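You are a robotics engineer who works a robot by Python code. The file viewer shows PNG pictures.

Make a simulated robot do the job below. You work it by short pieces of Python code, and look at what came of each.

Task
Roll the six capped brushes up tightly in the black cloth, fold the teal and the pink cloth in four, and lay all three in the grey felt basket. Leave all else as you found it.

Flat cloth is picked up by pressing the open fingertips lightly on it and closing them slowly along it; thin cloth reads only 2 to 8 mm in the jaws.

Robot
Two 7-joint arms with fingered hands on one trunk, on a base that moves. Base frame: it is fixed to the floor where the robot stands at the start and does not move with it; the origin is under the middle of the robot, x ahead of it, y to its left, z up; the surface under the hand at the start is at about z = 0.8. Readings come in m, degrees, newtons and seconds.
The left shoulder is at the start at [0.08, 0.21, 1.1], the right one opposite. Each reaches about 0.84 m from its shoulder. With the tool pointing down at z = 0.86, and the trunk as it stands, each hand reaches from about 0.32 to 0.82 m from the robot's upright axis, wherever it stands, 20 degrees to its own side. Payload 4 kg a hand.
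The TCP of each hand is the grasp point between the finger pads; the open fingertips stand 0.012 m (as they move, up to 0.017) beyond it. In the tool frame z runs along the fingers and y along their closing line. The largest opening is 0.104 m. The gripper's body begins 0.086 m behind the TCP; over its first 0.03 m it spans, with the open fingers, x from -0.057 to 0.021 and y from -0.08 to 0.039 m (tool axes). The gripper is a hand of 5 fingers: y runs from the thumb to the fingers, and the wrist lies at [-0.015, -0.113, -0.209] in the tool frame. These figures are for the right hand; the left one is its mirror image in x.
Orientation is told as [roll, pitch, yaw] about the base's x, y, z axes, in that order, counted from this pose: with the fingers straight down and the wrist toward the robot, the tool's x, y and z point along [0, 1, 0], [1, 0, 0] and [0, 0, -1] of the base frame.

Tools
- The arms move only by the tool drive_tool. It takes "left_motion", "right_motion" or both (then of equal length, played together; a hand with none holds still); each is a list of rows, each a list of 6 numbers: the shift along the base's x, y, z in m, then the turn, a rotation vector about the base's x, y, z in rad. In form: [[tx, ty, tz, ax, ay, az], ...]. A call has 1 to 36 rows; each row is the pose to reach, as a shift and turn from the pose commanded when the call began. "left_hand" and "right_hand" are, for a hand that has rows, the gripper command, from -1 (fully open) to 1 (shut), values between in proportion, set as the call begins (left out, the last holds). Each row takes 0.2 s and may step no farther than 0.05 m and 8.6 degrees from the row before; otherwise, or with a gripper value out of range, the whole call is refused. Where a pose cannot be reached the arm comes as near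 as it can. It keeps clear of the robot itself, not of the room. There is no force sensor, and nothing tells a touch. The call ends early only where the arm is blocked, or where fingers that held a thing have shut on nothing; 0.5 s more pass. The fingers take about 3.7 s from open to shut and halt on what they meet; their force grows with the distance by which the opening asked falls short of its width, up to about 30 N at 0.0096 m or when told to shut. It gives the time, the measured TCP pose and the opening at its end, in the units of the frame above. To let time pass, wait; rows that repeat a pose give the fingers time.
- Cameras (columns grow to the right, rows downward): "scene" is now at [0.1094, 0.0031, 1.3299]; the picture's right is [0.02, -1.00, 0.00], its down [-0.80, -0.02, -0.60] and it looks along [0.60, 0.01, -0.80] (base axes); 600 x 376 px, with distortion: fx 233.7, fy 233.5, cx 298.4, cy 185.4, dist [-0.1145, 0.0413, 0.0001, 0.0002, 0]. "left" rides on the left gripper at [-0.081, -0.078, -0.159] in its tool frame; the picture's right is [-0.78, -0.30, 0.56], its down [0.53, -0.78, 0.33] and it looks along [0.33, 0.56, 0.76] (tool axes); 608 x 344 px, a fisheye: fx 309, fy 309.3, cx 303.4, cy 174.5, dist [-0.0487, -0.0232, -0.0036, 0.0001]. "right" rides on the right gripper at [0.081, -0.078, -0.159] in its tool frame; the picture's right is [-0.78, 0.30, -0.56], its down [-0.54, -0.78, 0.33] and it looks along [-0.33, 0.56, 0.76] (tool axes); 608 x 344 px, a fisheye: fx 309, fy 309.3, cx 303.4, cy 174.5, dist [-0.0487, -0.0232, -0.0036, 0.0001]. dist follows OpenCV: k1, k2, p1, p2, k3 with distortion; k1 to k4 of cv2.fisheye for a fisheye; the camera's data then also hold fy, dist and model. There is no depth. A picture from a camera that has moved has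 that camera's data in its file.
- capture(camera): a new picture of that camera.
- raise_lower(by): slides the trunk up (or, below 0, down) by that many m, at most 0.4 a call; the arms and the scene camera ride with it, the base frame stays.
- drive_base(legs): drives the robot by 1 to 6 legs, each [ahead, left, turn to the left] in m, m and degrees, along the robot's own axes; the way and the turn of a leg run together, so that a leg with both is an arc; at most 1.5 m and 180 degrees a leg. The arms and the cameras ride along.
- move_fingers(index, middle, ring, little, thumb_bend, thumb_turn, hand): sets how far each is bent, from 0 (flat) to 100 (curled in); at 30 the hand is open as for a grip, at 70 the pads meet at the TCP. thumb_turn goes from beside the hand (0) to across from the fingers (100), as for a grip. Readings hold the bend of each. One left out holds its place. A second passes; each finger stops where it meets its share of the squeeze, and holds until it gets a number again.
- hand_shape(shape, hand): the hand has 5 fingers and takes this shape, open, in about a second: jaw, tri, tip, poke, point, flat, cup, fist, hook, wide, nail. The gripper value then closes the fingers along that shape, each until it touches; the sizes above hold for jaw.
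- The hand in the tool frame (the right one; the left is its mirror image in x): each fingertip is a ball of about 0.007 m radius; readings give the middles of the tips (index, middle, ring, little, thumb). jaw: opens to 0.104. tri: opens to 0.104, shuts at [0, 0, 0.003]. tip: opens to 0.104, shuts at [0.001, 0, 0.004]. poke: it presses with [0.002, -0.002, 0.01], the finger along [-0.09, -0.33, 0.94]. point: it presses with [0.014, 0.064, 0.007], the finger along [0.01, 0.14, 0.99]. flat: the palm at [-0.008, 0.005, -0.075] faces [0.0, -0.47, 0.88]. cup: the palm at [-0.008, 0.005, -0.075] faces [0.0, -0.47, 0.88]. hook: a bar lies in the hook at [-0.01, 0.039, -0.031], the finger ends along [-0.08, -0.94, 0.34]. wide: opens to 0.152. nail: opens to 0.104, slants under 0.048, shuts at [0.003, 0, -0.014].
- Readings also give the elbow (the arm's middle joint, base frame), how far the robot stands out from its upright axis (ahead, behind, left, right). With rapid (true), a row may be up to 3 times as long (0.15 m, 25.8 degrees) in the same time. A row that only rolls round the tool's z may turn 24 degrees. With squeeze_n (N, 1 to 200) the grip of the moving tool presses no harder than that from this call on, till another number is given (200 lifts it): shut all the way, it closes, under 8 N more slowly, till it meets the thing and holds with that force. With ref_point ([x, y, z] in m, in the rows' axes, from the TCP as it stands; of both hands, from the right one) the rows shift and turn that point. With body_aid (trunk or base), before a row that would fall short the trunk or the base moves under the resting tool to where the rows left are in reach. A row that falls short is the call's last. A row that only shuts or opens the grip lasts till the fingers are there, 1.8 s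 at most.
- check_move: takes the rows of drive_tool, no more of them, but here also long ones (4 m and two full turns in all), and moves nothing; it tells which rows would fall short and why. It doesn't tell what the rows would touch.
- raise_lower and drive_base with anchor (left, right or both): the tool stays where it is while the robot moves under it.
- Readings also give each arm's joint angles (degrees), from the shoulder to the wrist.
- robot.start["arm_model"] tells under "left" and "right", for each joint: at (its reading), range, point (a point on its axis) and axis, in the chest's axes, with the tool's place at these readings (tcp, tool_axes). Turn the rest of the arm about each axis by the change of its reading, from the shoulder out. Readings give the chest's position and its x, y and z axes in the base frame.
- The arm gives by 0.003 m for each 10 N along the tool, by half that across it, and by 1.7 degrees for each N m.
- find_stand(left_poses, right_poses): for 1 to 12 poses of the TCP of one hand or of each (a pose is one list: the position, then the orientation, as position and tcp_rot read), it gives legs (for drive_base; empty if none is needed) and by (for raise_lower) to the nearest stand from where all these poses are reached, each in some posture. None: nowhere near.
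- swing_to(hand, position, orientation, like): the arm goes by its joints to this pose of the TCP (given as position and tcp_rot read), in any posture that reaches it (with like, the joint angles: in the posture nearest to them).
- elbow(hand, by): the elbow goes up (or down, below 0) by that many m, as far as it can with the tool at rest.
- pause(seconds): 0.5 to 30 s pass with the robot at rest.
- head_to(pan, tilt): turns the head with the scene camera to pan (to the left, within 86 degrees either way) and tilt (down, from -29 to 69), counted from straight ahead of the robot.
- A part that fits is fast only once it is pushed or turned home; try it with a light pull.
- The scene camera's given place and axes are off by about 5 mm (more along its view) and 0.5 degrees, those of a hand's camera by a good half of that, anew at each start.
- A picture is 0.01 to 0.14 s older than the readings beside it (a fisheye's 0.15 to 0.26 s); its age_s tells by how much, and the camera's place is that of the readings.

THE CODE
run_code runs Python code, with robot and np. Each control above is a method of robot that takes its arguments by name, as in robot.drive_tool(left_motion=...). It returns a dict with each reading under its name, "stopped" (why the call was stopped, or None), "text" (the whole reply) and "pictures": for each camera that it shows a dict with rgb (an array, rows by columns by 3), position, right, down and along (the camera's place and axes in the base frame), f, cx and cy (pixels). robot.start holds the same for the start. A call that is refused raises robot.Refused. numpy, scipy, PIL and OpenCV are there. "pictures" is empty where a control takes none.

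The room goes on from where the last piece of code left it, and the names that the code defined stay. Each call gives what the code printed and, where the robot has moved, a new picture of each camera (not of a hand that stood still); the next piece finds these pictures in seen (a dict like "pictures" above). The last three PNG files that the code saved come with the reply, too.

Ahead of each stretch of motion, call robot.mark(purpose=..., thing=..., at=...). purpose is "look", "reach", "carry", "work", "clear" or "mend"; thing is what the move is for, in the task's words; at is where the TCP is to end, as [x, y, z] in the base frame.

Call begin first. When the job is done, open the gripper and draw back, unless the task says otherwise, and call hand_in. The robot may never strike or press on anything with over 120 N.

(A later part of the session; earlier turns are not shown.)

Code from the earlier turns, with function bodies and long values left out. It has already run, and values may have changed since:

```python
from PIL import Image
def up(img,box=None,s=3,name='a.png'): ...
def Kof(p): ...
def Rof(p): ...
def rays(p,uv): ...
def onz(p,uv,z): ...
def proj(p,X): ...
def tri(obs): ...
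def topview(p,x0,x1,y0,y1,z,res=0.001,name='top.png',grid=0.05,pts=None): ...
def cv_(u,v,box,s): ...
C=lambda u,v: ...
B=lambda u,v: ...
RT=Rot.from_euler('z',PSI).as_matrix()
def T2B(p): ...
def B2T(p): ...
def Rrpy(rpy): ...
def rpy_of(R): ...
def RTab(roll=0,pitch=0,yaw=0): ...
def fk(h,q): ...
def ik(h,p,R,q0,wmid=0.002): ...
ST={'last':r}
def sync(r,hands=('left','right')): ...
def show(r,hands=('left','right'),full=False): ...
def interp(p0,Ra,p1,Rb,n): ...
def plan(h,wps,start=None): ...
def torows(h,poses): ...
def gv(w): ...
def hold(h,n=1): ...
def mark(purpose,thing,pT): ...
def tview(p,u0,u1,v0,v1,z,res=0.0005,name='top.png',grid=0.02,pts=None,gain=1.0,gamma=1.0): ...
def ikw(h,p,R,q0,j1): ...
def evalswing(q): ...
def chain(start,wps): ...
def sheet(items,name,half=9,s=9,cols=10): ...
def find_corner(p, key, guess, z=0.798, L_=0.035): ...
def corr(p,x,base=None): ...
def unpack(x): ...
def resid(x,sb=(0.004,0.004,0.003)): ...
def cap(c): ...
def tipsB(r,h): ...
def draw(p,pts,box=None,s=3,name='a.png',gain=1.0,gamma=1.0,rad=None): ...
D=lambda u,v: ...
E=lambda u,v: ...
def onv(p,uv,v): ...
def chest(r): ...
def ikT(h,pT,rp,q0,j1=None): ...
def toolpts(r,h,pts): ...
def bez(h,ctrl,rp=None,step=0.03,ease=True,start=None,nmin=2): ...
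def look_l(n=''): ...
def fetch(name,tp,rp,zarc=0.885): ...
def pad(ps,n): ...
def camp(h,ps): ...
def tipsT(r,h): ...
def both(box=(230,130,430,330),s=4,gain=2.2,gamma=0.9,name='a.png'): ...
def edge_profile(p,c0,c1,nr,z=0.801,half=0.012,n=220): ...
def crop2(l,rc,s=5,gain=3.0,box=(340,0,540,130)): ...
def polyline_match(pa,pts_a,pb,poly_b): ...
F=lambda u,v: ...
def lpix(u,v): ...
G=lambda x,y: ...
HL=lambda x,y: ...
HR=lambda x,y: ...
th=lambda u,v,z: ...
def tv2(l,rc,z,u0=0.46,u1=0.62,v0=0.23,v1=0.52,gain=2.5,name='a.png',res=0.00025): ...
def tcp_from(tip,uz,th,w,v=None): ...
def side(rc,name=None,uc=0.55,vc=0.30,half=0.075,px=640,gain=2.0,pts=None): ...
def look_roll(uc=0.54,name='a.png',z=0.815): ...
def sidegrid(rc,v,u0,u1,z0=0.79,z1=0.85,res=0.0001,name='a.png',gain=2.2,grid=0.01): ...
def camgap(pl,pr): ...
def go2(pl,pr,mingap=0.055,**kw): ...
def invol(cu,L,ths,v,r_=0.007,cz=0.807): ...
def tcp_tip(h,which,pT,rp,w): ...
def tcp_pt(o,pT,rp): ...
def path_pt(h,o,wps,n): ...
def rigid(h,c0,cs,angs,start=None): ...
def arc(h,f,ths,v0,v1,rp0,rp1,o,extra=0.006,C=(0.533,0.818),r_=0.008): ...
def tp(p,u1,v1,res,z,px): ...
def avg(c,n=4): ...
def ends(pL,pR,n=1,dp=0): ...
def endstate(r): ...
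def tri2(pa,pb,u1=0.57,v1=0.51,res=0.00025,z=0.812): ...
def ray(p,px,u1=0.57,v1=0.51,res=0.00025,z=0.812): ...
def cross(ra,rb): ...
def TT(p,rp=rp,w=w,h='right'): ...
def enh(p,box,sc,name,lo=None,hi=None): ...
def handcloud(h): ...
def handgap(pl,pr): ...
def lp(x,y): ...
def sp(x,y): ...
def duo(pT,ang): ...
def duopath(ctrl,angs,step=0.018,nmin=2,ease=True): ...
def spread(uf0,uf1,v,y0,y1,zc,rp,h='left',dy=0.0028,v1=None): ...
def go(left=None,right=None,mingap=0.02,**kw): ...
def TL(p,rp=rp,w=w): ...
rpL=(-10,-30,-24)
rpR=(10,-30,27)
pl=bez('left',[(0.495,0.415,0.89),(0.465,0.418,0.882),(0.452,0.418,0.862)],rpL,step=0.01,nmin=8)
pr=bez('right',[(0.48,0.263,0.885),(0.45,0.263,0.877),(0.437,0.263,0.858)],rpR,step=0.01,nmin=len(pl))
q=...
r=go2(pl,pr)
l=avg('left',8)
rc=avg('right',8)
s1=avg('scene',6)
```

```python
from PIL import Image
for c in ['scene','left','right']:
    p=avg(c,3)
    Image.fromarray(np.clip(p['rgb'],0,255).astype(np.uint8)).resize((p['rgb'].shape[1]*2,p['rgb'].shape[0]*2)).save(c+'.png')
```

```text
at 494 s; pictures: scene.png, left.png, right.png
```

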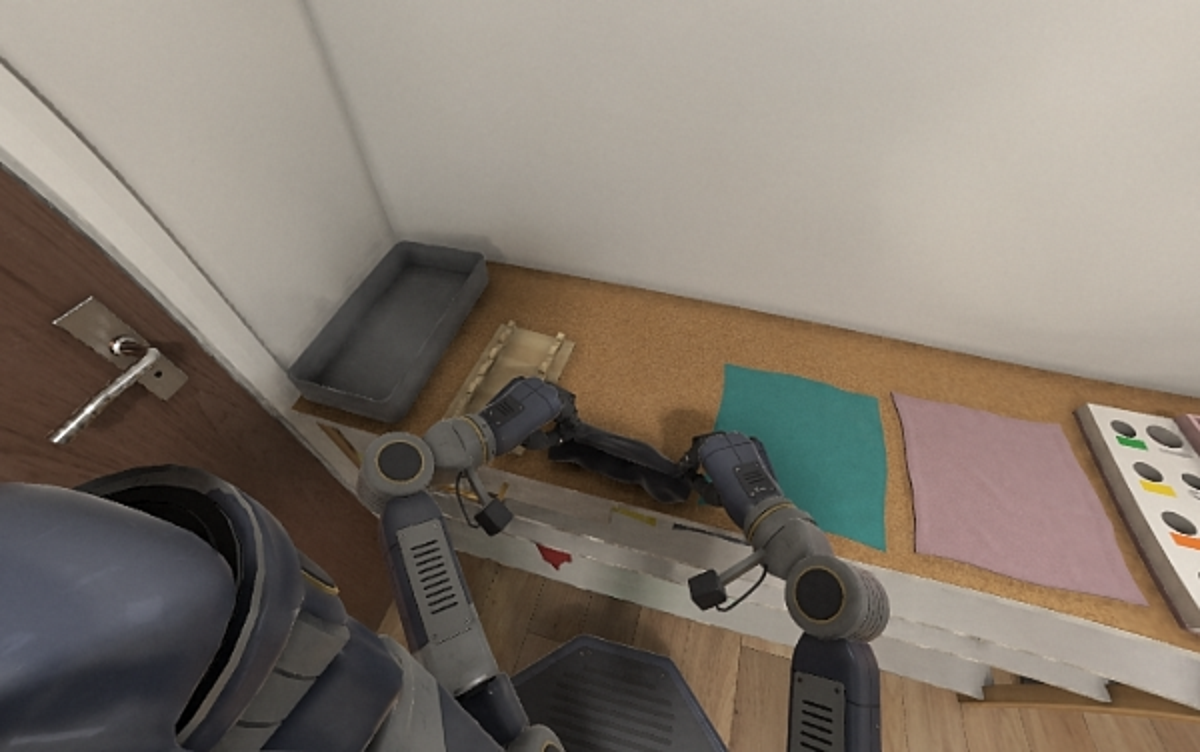

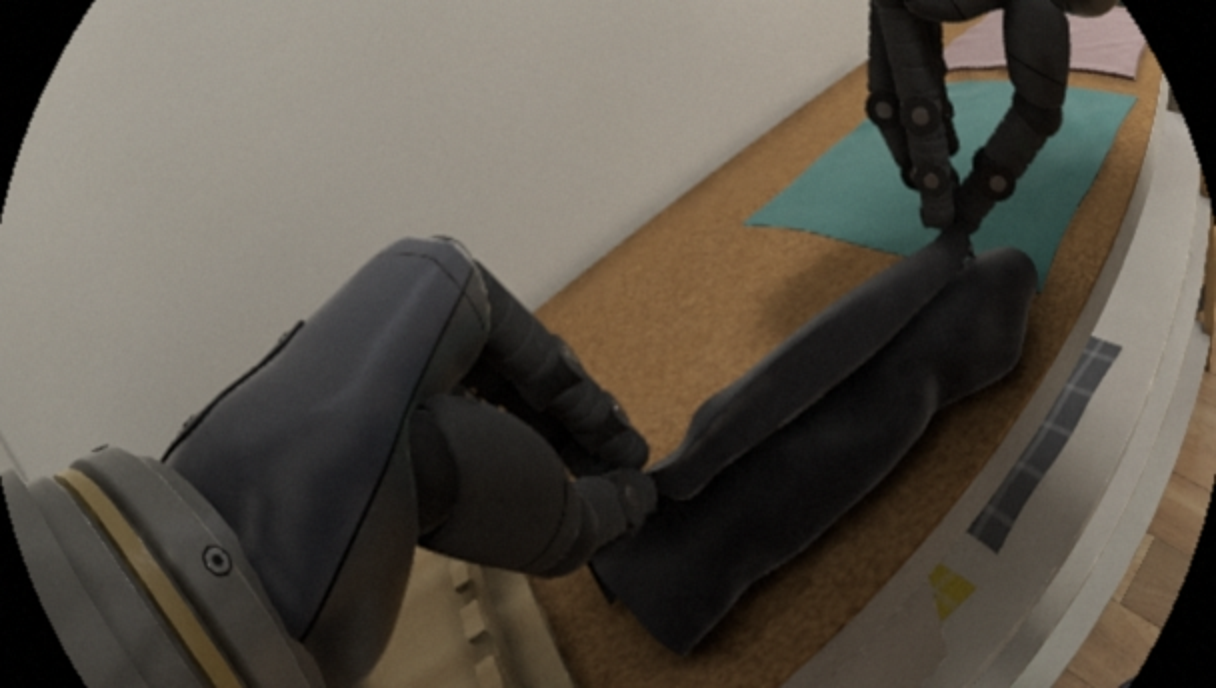

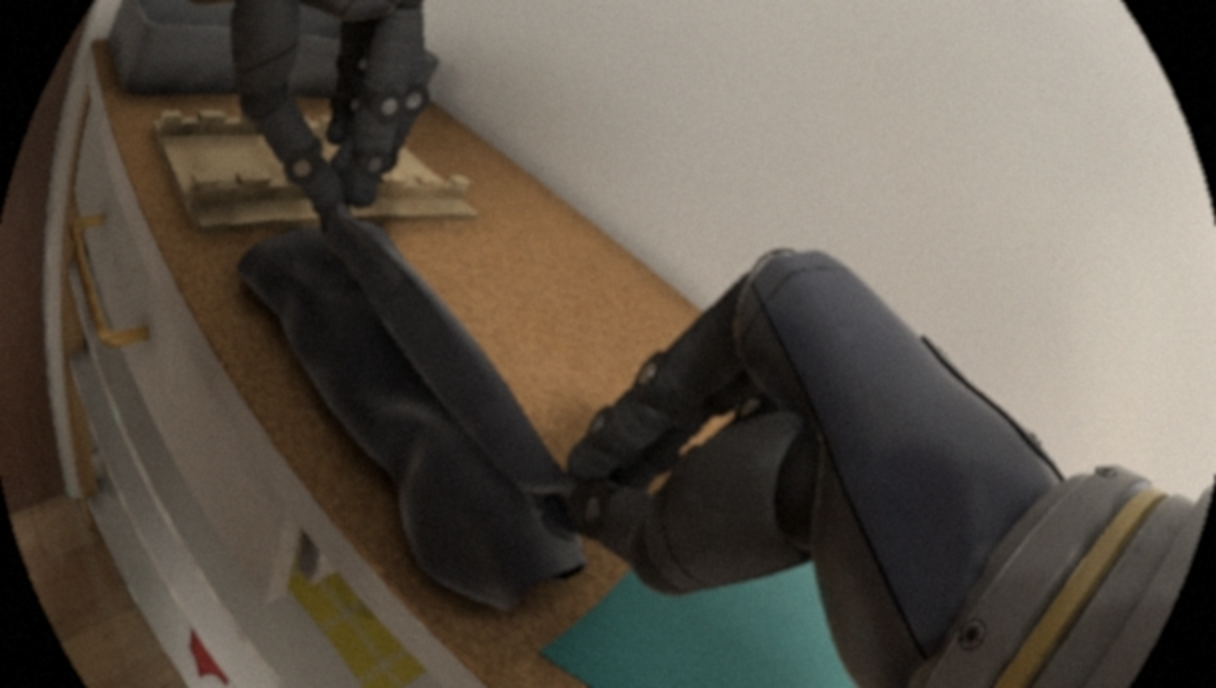

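```python
S=avg('scene',6);L=avg('left',6);Rr=avg('right',6)
tview(S,0.38,0.56,0.20,0.50,0.825,0.0004,'t.png',0.02,gain=2.2)
side(L,'l.png',0.45,0.34,0.11,900,2.6)
side(Rr,'r.png',0.45,0.34,0.11,900,2.2)
print(B2T(L['position']),B2T(Rr['position']))
print(tipsT(ST['last'],'left'),tipsT(ST['last'],'right'))
```

```text
[0.2934 0.4315 0.9688] [0.2783 0.2434 0.9627]
[[0.4542 0.4141 0.8605]
 [0.4606 0.4259 0.8573]
 [0.4647 0.4419 0.858 ]
 [0.469  0.4578 0.867 ]
 [0.4451 0.4216 0.8542]] [[0.4386 0.2679 0.8565]
 [0.4419 0.2532 0.8542]
 [0.4516 0.2395 0.8541]
 [0.4565 0.2209 0.8627]
 [0.4326 0.2573 0.8514]]
at 494 s; pictures: t.png, l.png, r.png
```

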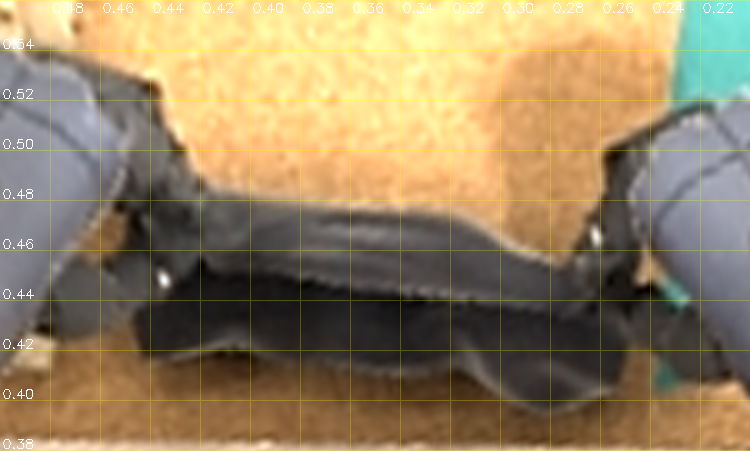

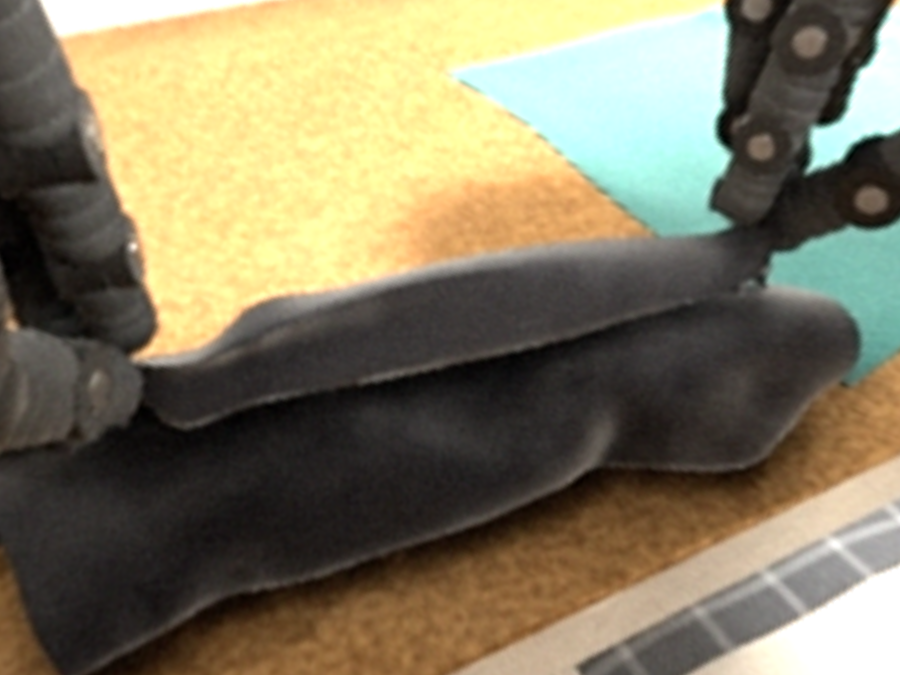

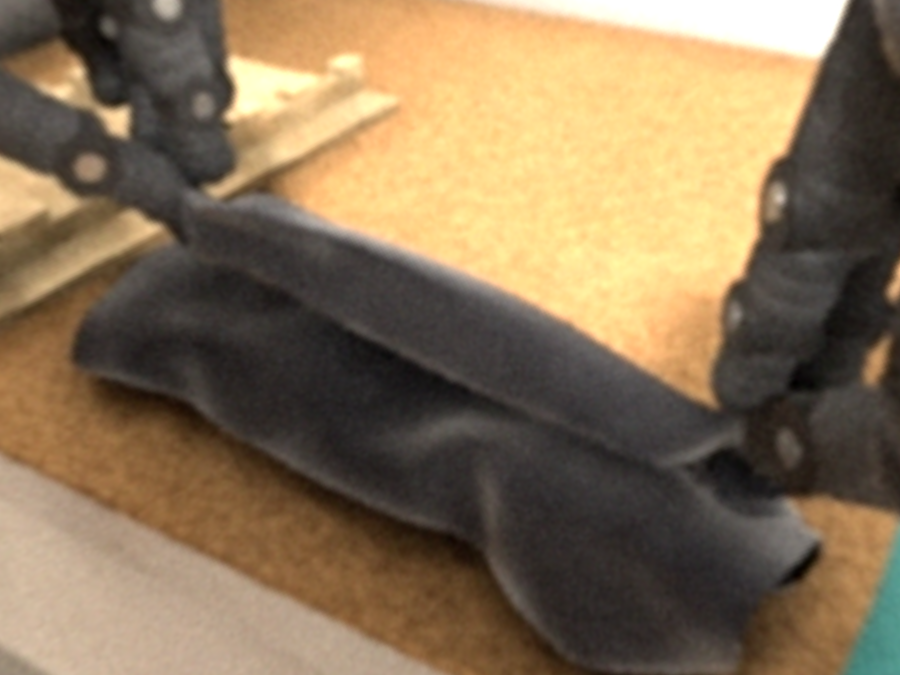

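```python
mark('work','black cloth',(0.439,0.418,0.843))
pl=bez('left',[(0.443,0.418,0.855),(0.439,0.418,0.843)],None,0.008)
pr=bez('right',[(0.431,0.262,0.852),(0.427,0.262,0.840)],None,0.008)
r=go2(pl,pr)
S=avg('scene',4);L=avg('left',4);Rr=avg('right',4)
tview(S,0.38,0.56,0.20,0.50,0.825,0.0004,'t.png',0.02,gain=2.2)
side(L,'l.png',0.45,0.34,0.11,900,2.6)
side(Rr,'r.png',0.45,0.34,0.11,900,2.2)
```

```text
cam gap 0.193 4 4 every row is in reach
t 494.8 stopped: None
  left T [0.4386 0.4174 0.8429] rpy [ -9.9 -30.  -24.1] w 0.0 err mm [-0.4 -0.6 -0.1] q [72.0, -29.3, -34.8, 121.9, 49.4, -79.8, -68.9] elb [0.06 0.34 0.91]
  right T [0.4278 0.2608 0.8401] rpy [  9.6 -30.   27. ] w 0.0 err mm [ 0.8 -1.2  0.1] q [23.5, -29.2, -29.3, 122.5, 34.1, -43.8, -44.0] elb [-0.02  0.12  0.91]
at 495 s; pictures: scene, right, left, t.png, l.png, r.png
```

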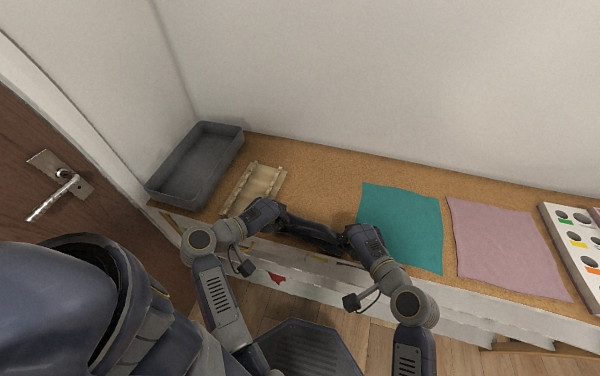

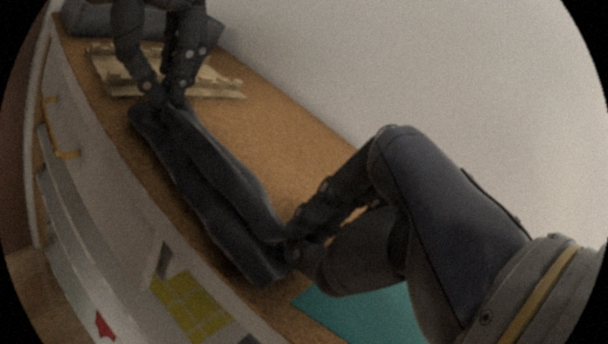

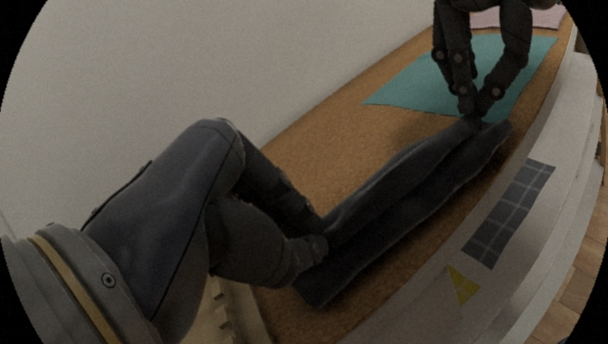

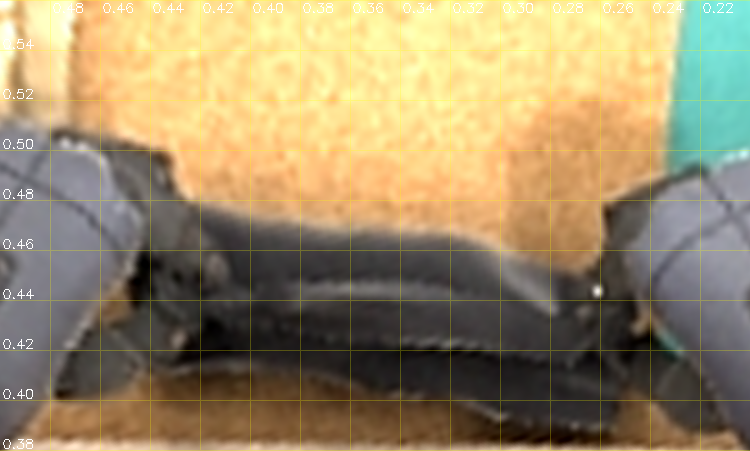

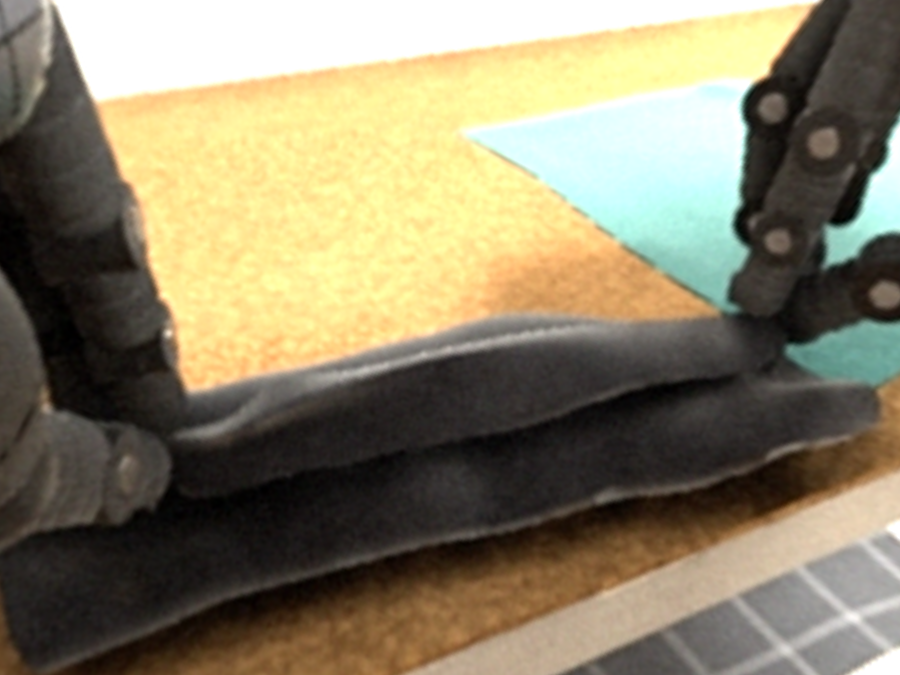

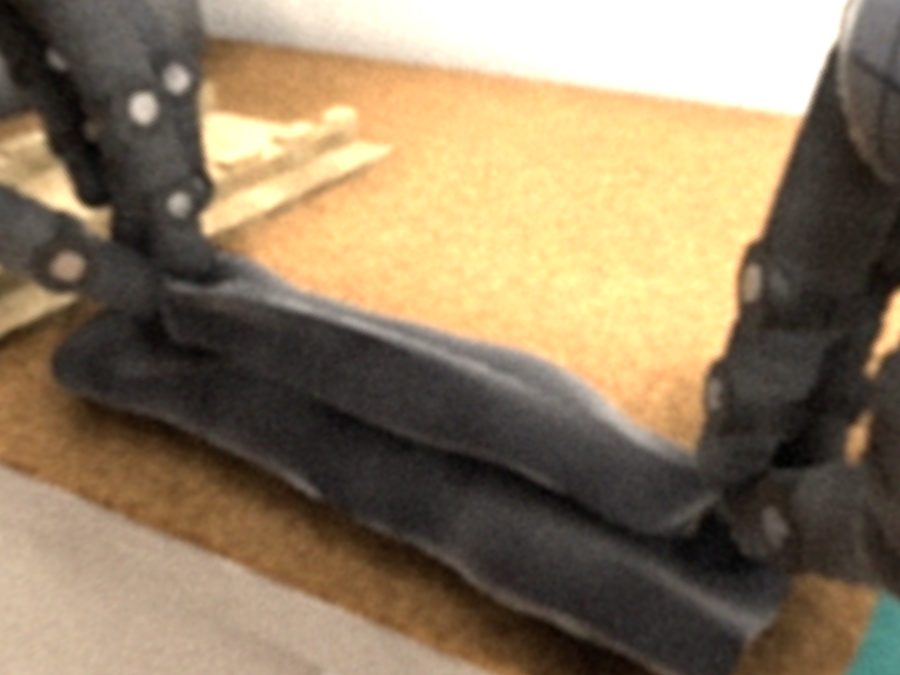

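```python
mark('clear','black cloth',(0.46,0.418,0.92))
pl=plan('left',[((0.440,0.418,0.850),None,0.01,5)]);pr=plan('right',[((0.428,0.262,0.847),None,0.01,5)])
pl+=bez('left',[(0.440,0.420,0.885),(0.475,0.43,0.925)],None,0.025,start=pl[-1])
pr+=bez('right',[(0.428,0.258,0.885),(0.465,0.24,0.925)],None,0.025,start=pr[-1])
r=go2(pl,pr,lw=0.032,rw=0.032)
S=avg('scene',4);L=avg('left',4);Rr=avg('right',4)
tview(S,0.38,0.56,0.20,0.50,0.82,0.0004,'t.png',0.02,gain=2.2)
side(L,'l.png',0.44,0.34,0.12,900,2.6)
side(Rr,'r.png',0.44,0.34,0.12,900,2.2)
```

```text
cam gap 0.194 10 10 every row is in reach
t 497.2 stopped: None
  left T [0.475  0.4301 0.9256] rpy [ -9.8 -29.8 -24.2] w 0.0331 err mm [-0.   0.1  0.6] q [75.2, -5.9, -52.9, 127.3, 47.8, -79.1, -37.3] elb [0.1  0.45 0.86]
  right T [0.466  0.2387 0.9255] rpy [  9.5 -29.9  27. ] w 0.0333 err mm [ 1.  -1.3  0.5] q [29.8, -8.9, -37.2, 130.0, 26.2, -62.7, -20.5] elb [0.07 0.09 0.87]
at 497 s; pictures: scene, right, left, t.png, l.png, r.png
```

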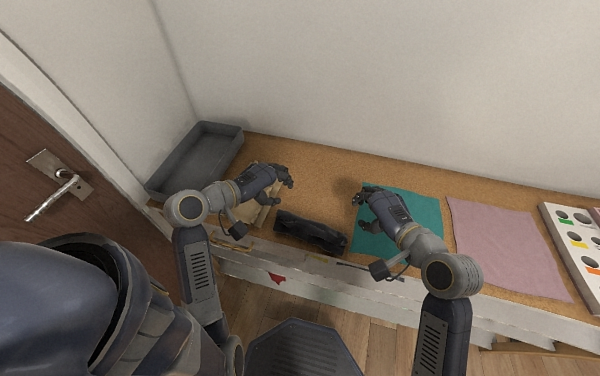

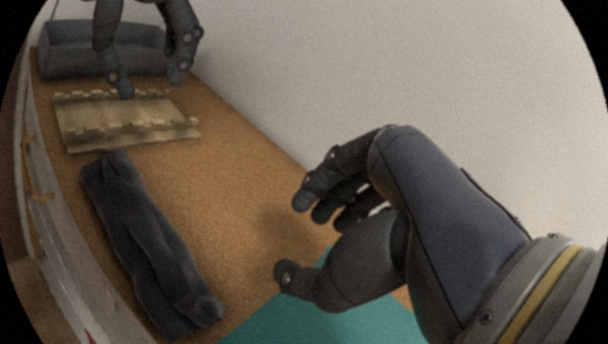

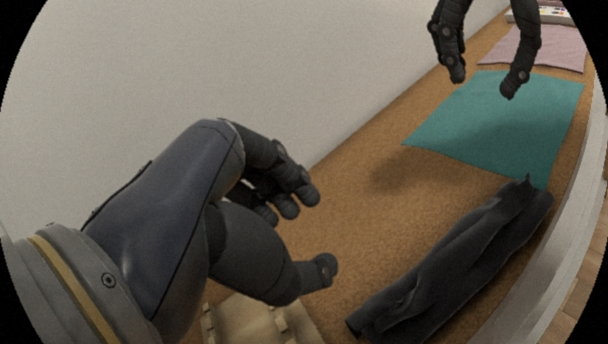

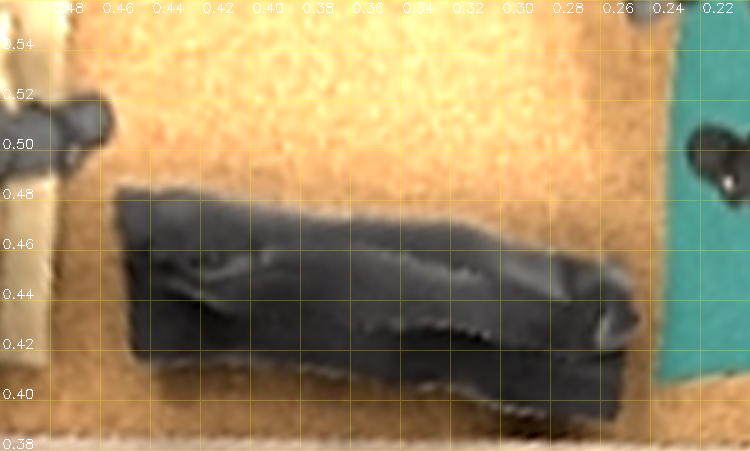

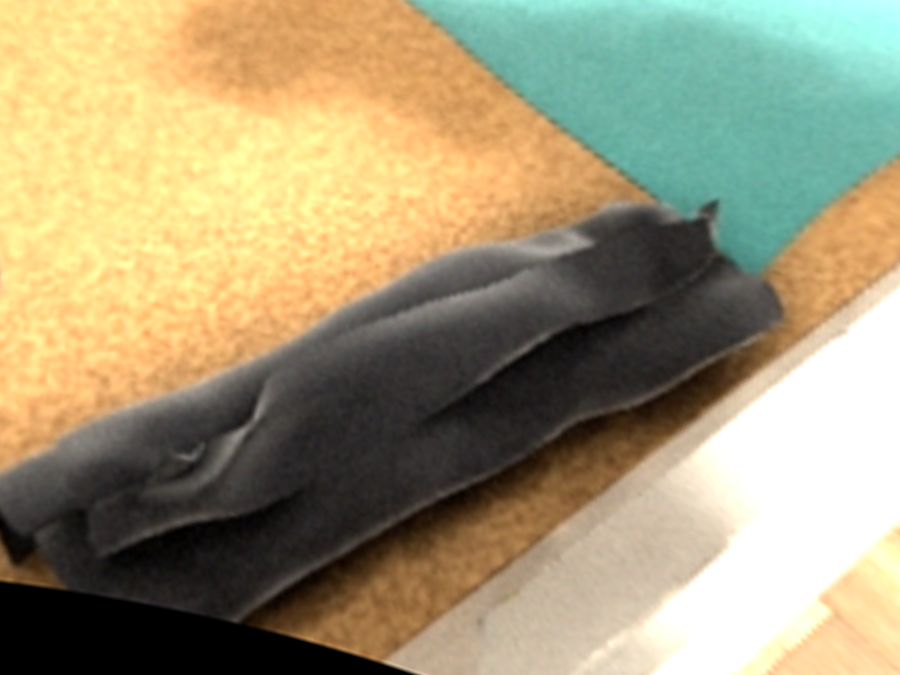

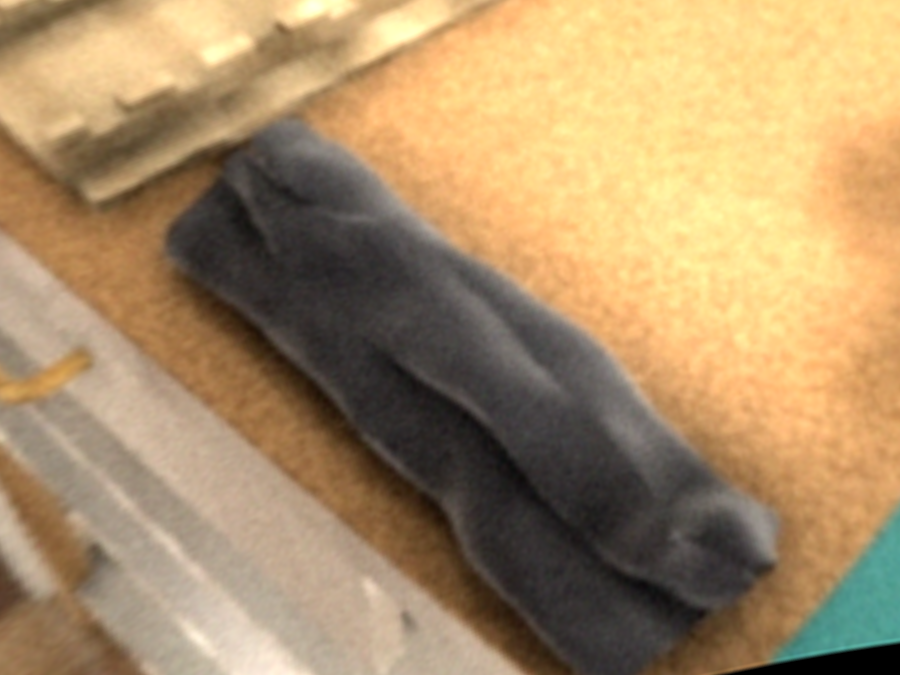

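```python
S=avg('scene',8)
tview(S,0.38,0.72,-0.34,0.28,0.801,0.0006,'t.png',0.02,gain=1.3)
r=ST['last'];print({k:r[k] for k in r if k not in('pictures','text')})
```

```text
{'stopped': None, 'time_s': 497.2, 'left_position': [0.5245, 0.3681, 0.9256], 'left_tcp_rot': [-9.8, -29.8, -31.3], 'left_grip_width': 0.0331, 'left_shape': 'jaw', 'left_bend': [58.0, 58.0, 58.0, 58.0, 57.0, 100.0], 'left_fingertips': [[-0.0056, 0.0234, 0.0041], [0.0108, 0.0238, 0.0041], [0.0268, 0.0244, -0.0003], [0.0427, 0.0254, -0.0115], [0.0, -0.0239, 0.003]], 'left_joint angles': [75.2, -5.9, -52.9, 127.3, 47.8, -79.1, -37.3], 'left_elbow': [0.153, 0.436, 0.864], 'right_position': [0.4919, 0.1793, 0.9255], 'right_tcp_rot': [9.5, -29.9, 19.9], 'right_grip_width': 0.0333, 'right_shape': 'jaw', 'right_bend': [58.0, 58.0, 58.0, 57.0, 57.0, 100.0], 'right_fingertips': [[0.0061, 0.023, 0.0046], [-0.0113, 0.0232, 0.0032], [-0.0278, 0.0239, 0.0001], [-0.042, 0.0266, -0.0118], [-0.0003, -0.0247, 0.0028]], 'right_joint angles': [29.8, -8.9, -37.2, 130.0, 26.2, -62.7, -20.5], 'right_elbow': [0.078, 0.08, 0.867], "left joints allow a turn about the tool's z of": [220.0, -130.0], "right joints allow a turn about the tool's z of": [80.0, -260.0], 'trunk travel left (down, up)': [-0.536, 0.304], 'robot x, y, heading': [0.0836, 0.2717, -6.7], 'stands out': [0.48, 0.27, 0.34, 0.3], 'chest position': [0.0817, 0.2704, 1.161], 'chest axes': [[0.9933, -0.1153, -0.0016], [0.1153, 0.9933, -0.0002], [0.0016, 0.0001, 1.0]], 'head pan, tilt': [15.0, 52.1]}
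at 497 s; pictures: t.png
```

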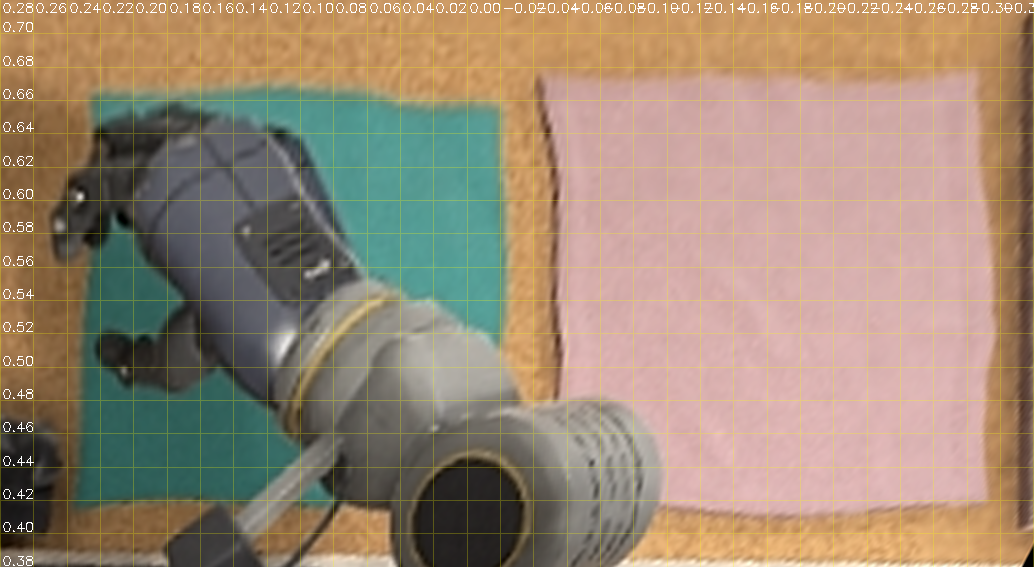

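```python
mark('reach','teal cloth',(0.445,0.258,0.925))
r=robot.drive_base(legs=[[-0.03,-0.172,0]]);sync(r);show(r)
print(B2T(np.r_[r['robot x, y, heading'][:2],0]),r['robot x, y, heading'])
S=avg('scene',6);L=avg('left',6);Rr=avg('right',6)
tview(S,0.38,0.72,-0.08,0.30,0.801,0.0005,'t.png',0.02,gain=1.3)
tview(L,0.38,0.72,-0.08,0.30,0.801,0.0005,'l.png',0.02,gain=1.6)
tview(Rr,0.38,0.72,-0.08,0.30,0.801,0.0005,'r.png',0.02,gain=1.3)
```

```text
t 499.1 stopped: None
  left T [0.4455 0.2577 0.9254] rpy [ -9.7 -29.9 -24.2] w 0.0331 err mm [0. 0. 0.] q [75.2, -6.4, -52.8, 127.3, 47.7, -79.1, -37.7] elb [0.07 0.28 0.86]
  right T [0.4365 0.0669 0.9253] rpy [  9.6 -30.   27. ] w 0.0333 err mm [0. 0. 0.] q [29.8, -9.0, -37.1, 130.0, 26.2, -62.5, -20.6] elb [ 0.04 -0.08  0.87]
[0.0166 0.107  0.    ] [0.0297, 0.1041, -6.4]
at 499 s; pictures: scene, right, left, t.png, l.png, r.png
```

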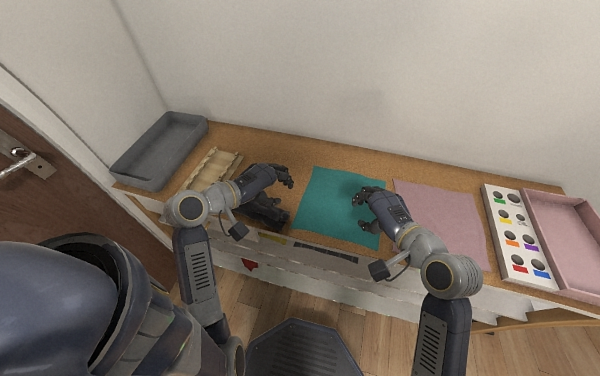

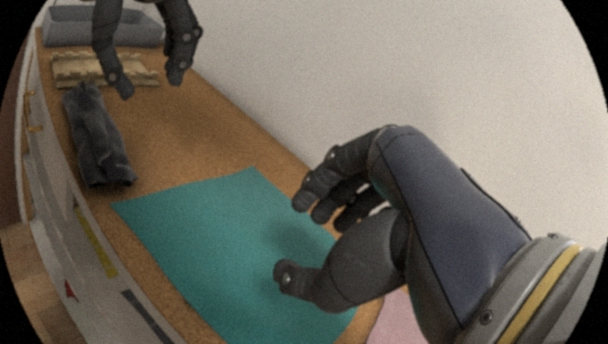

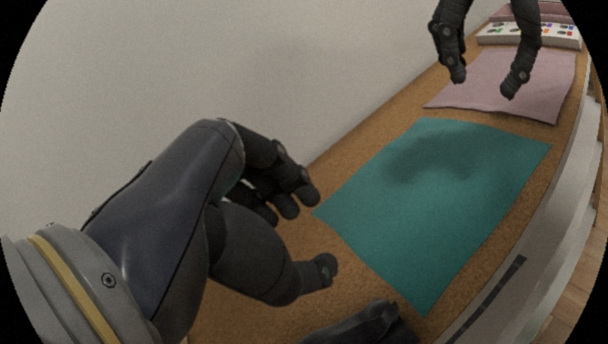

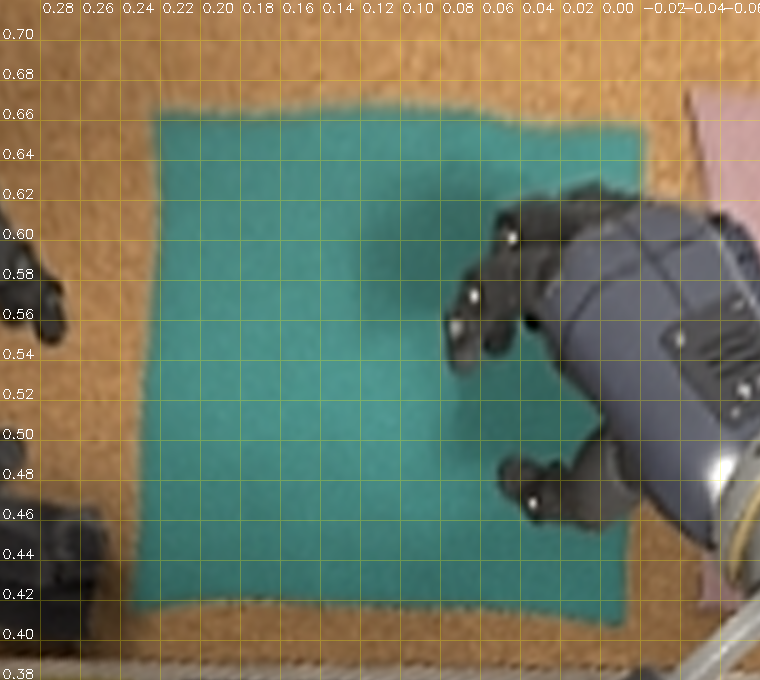

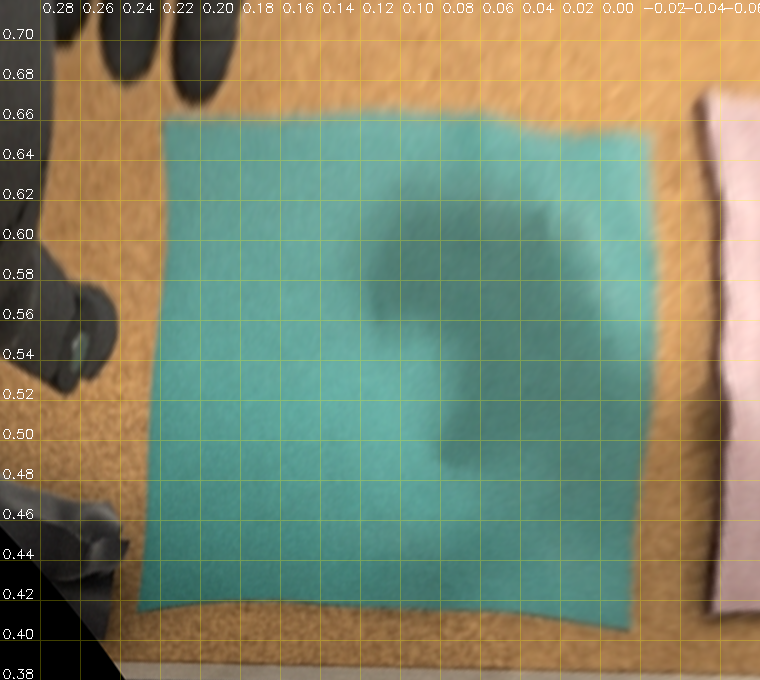

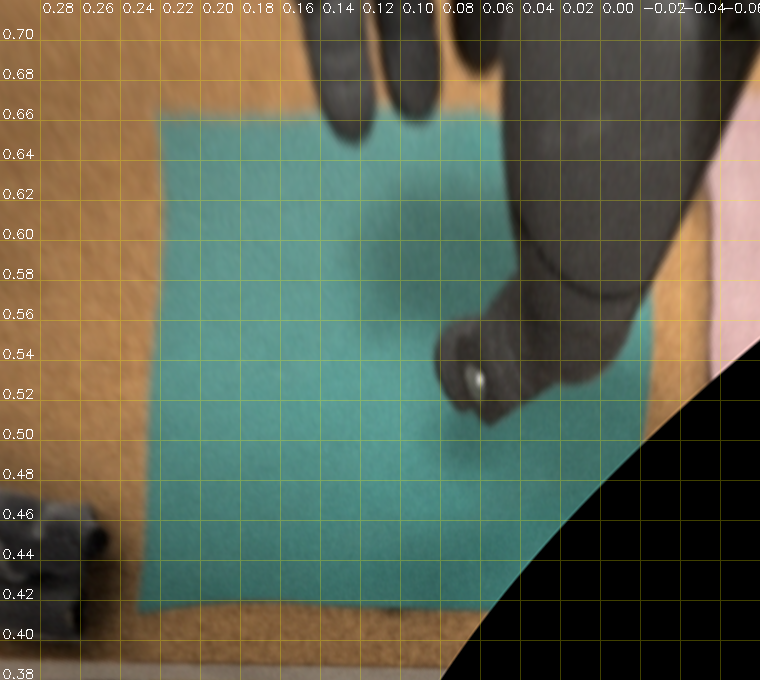

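```python
side(Rr,'a.png',0.44,0.255,0.055,700,2.6)
rpl=(0,-2,-30);rpr=(0,-2,26);w=0.040
PL=np.array(tcp_tip('left','t',(0.4225,0.2235,0.805),rpl,w));PL[2]=0.809
PR=np.array(tcp_tip('right','t',(0.4150,-0.0055,0.805),rpr,w));PR[2]=0.8103
print(PL,PR)
pl=bez('left',[(0.455,0.21,0.90),PL+[0,0,0.045],PL+[0,0,0.008]],rpl,0.03);pl+=plan('left',[(PL,None,0.004)],start=pl[-1])
pr=bez('right',[(0.44,0.01,0.90),PR+[0,0,0.045],PR+[0,0,0.008]],rpr,0.03,nmin=len(pl)-2);pr+=plan('right',[(PR,None,0.004)],start=pr[-1])
mark('reach','teal cloth',PL)
print(handgap(pl,pr).round(3))
r=go2(pl,pr,lw=w,rw=w,full=True)
L=avg('left',3);Rr=avg('right',3)
side(L,'l.png',PL[0],PL[1],0.07,700,1.8);side(Rr,'r.png',PR[0],PR[1],0.07,700,1.5)
```

```text
[0.4466 0.2096 0.809 ] [0.4401 0.0067 0.8103]
[0.135 0.132 0.124 0.116 0.104 0.091 0.091 0.091]
cam gap 0.138 8 8 every row is in reach
t 501.2 stopped: None
  left T [0.4462 0.2104 0.8119] rpy [  0.   -2.1 -29.9] w 0.0401 err mm [-0.4  0.8  2.9] q [56.7, 9.3, -70.1, 114.0, 17.9, -78.5, -11.7] elb [0.1  0.36 0.86]
    tips [[-0.0052, 0.0267, 0.0037], [0.0107, 0.0269, 0.004], [0.0266, 0.0277, 0.0001], [0.0433, 0.0292, -0.0124], [0.0013, -0.0268, 0.0026]] [55.0, 54.0, 55.0, 55.0, 54.0, 100.0]
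  right T [0.4395 0.0069 0.8128] rpy [ 0.1 -1.9 25.9] w 0.0405 err mm [-0.5  0.2  2.5] q [27.2, 1.7, -37.5, 116.4, 10.4, -79.9, -13.0] elb [ 0.09 -0.11  0.86]
    tips [[0.0055, 0.0269, 0.0046], [-0.011, 0.0277, 0.0044], [-0.0278, 0.0279, 0.0003], [-0.0426, 0.03, -0.0121], [0.0001, -0.0279, 0.0032]] [55.0, 55.0, 55.0, 54.0, 54.0, 100.0]
at 501 s; pictures: scene, right, left, a.png, l.png, r.png
```

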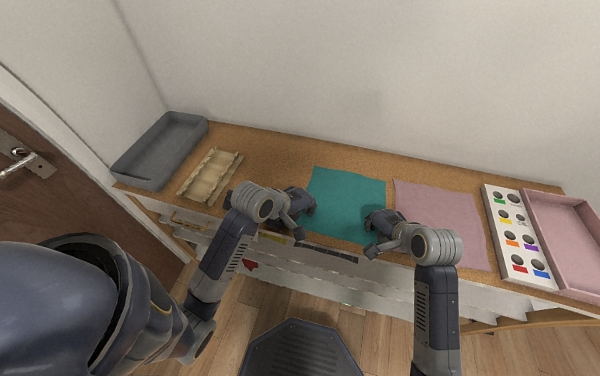

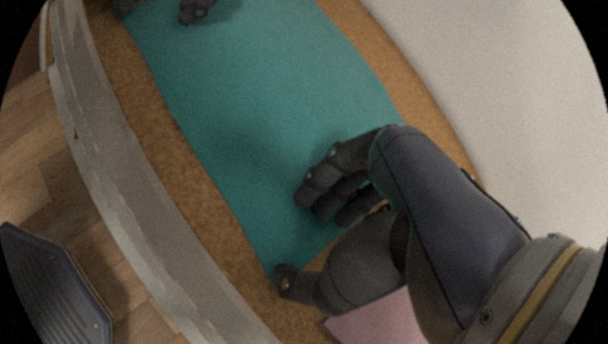

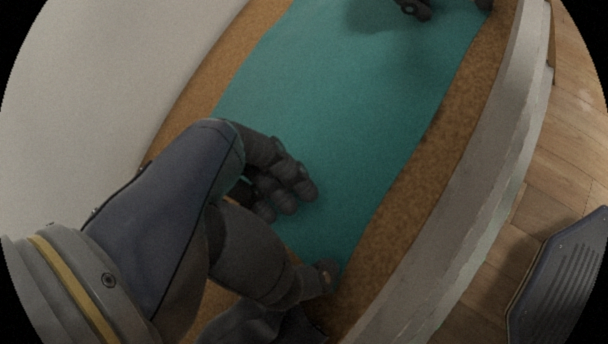

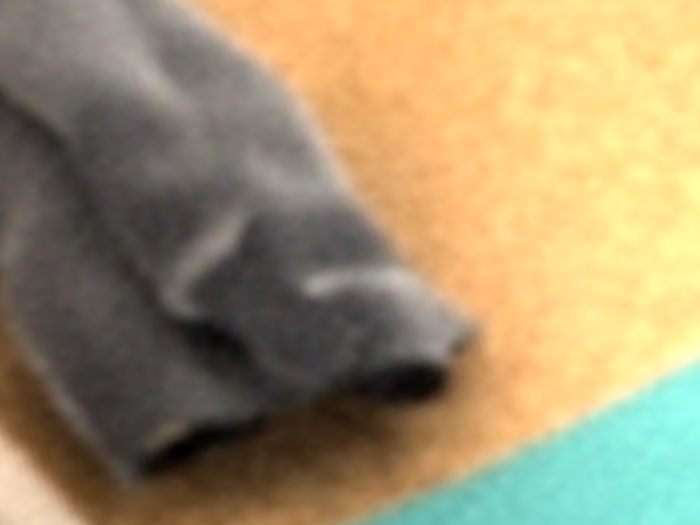

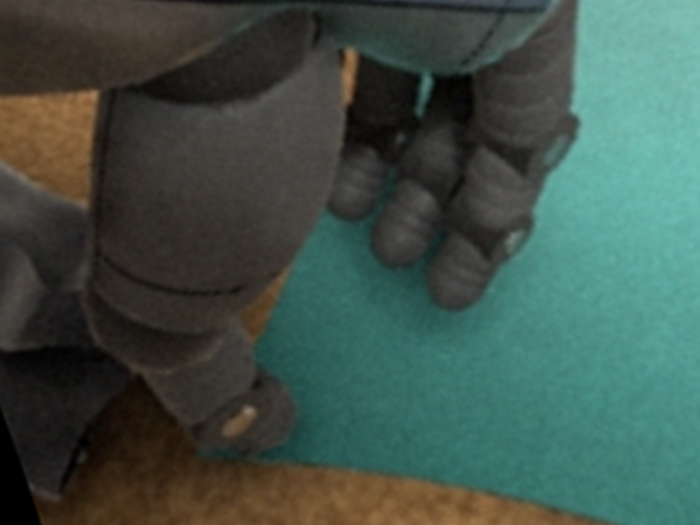

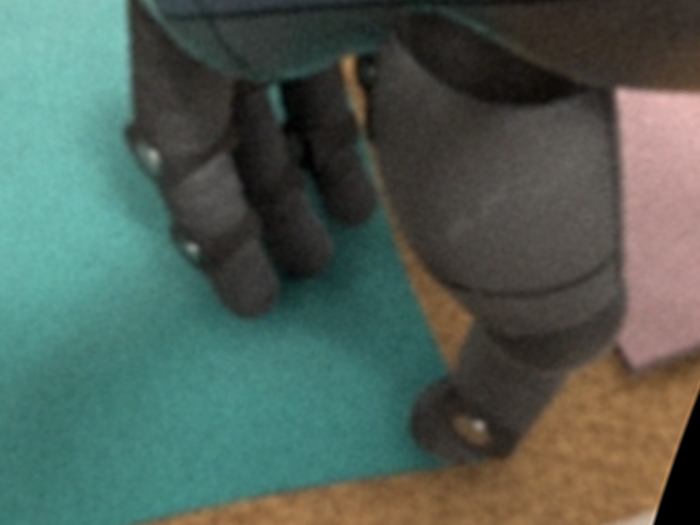

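```python
def cdir(rp): 
    d=RT.T@RTab(*rp)@np.array([0,1.,0]);d[2]=0;return d/np.linalg.norm(d)
def closerows(h,P,rp,dist,z=None,extra=2,dy=0.0028):
    n=int(np.ceil(abs(dist)/dy));out=[]
    for i in range(1,n+1+extra):
        p=np.array(P,float)+cdir(rp)*np.sign(dist)*min(abs(dist),dy*i)
        if z is not None: p[2]=z
        out.append((T2B(p),RTab(*rp)))
    return out
pl=closerows('left',PL,rpl,0.0195,0.8098);pr=closerows('right',PR,rpr,0.0195,0.8110)
QL=B2T(pl[-1][0]);QR=B2T(pr[-1][0])
mark('work','teal cloth',QL+[0.01,0,0.035])
pl+=plan('left',[(QL+[0.002,0,0.008],None,0.008),(QL+[0.01,0,0.035],None,0.014)],start=pl[-1])
pr+=plan('right',[(QR+[0.002,0,0.008],None,0.008),(QR+[0.01,0,0.035],None,0.014)],start=pr[-1])
r=go2(pl,pr,lw=0,rw=0,squeeze_n=16,full=True)
L=avg('left',3);Rr=avg('right',3)
side(L,'l.png',QL[0],QL[1]-0.02,0.09,700,1.8);side(Rr,'r.png',QR[0],QR[1]+0.02,0.09,700,1.5)
```

```text
cam gap 0.120 14 14 every row is in reach
t 504.1 stopped: stopped in row 13 (left hand): the held thing left the tool; the commanded pose is now the measured one
  left T [0.4705 0.2005 0.8342] rpy [ -0.   -2.2 -29.9] w 0.0 err mm [ -3.    0.7 -10.6] q [45.6, 21.4, -65.5, 111.6, 22.9, -79.7, -0.9] elb [0.15 0.4  0.88]
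    tips [[-0.0076, -0.0003, 0.003], [0.0106, -0.0005, 0.0039], [0.0272, -0.0006, -0.0001], [0.0434, 0.0024, -0.0114], [0.0009, -0.0085, 0.0043]] [71.0, 71.0, 72.0, 72.0, 70.0, 100.0]
  right T [0.4651 0.0158 0.8355] rpy [ 0.1 -1.9 25.9] w 0.0 err mm [ -2.5   0.5 -10.5] q [24.0, 11.1, -38.2, 114.1, 12.8, -83.7, -6.1] elb [ 0.13 -0.13  0.86]
    tips [[0.0069, -0.0028, 0.0013], [-0.0116, -0.0008, 0.0036], [-0.0277, -0.0015, 0.0], [-0.0421, 0.0001, -0.013], [0.0009, -0.0177, 0.0025]] [72.0, 72.0, 72.0, 72.0, 62.0, 100.0]
at 505 s; pictures: scene, right, left, l.png, r.png
```

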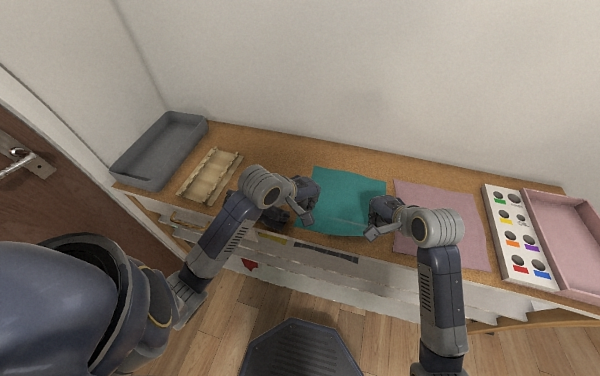

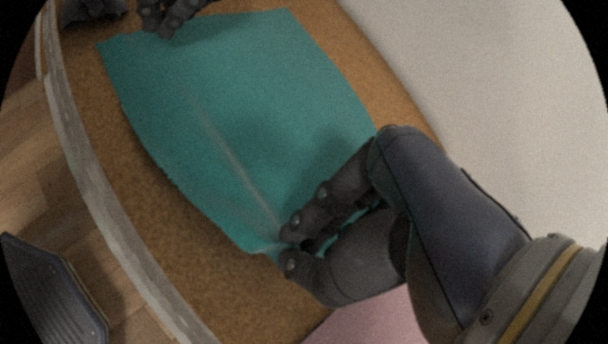

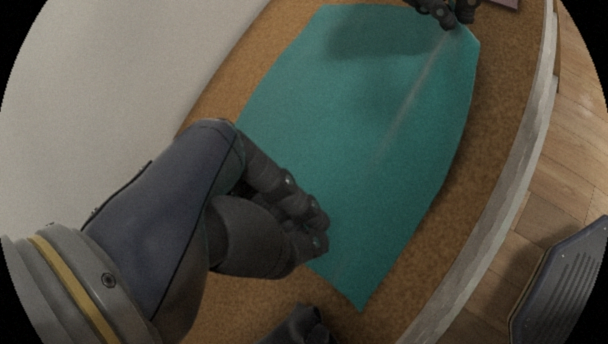

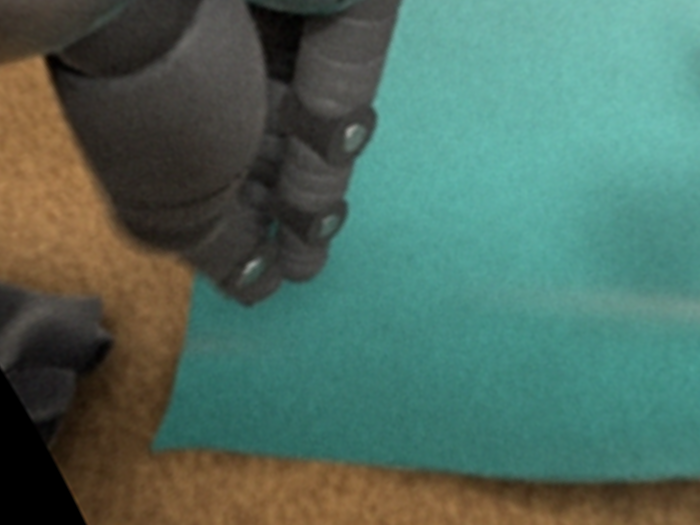

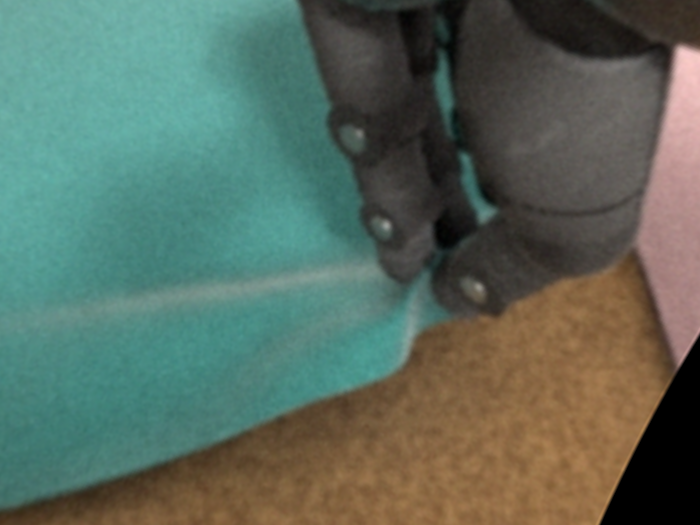

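```python
S=avg('scene',4);L=avg('left',4);Rr=avg('right',4)
tview(S,0.38,0.72,-0.08,0.30,0.801,0.0005,'t.png',0.02,gain=1.3)
tview(L,0.38,0.56,0.08,0.30,0.802,0.0003,'l.png',0.02,gain=1.6)
tview(Rr,0.38,0.72,-0.08,0.30,0.802,0.0005,'r.png',0.02,gain=1.3)
```

```text
at 505 s; pictures: t.png, l.png, r.png
```

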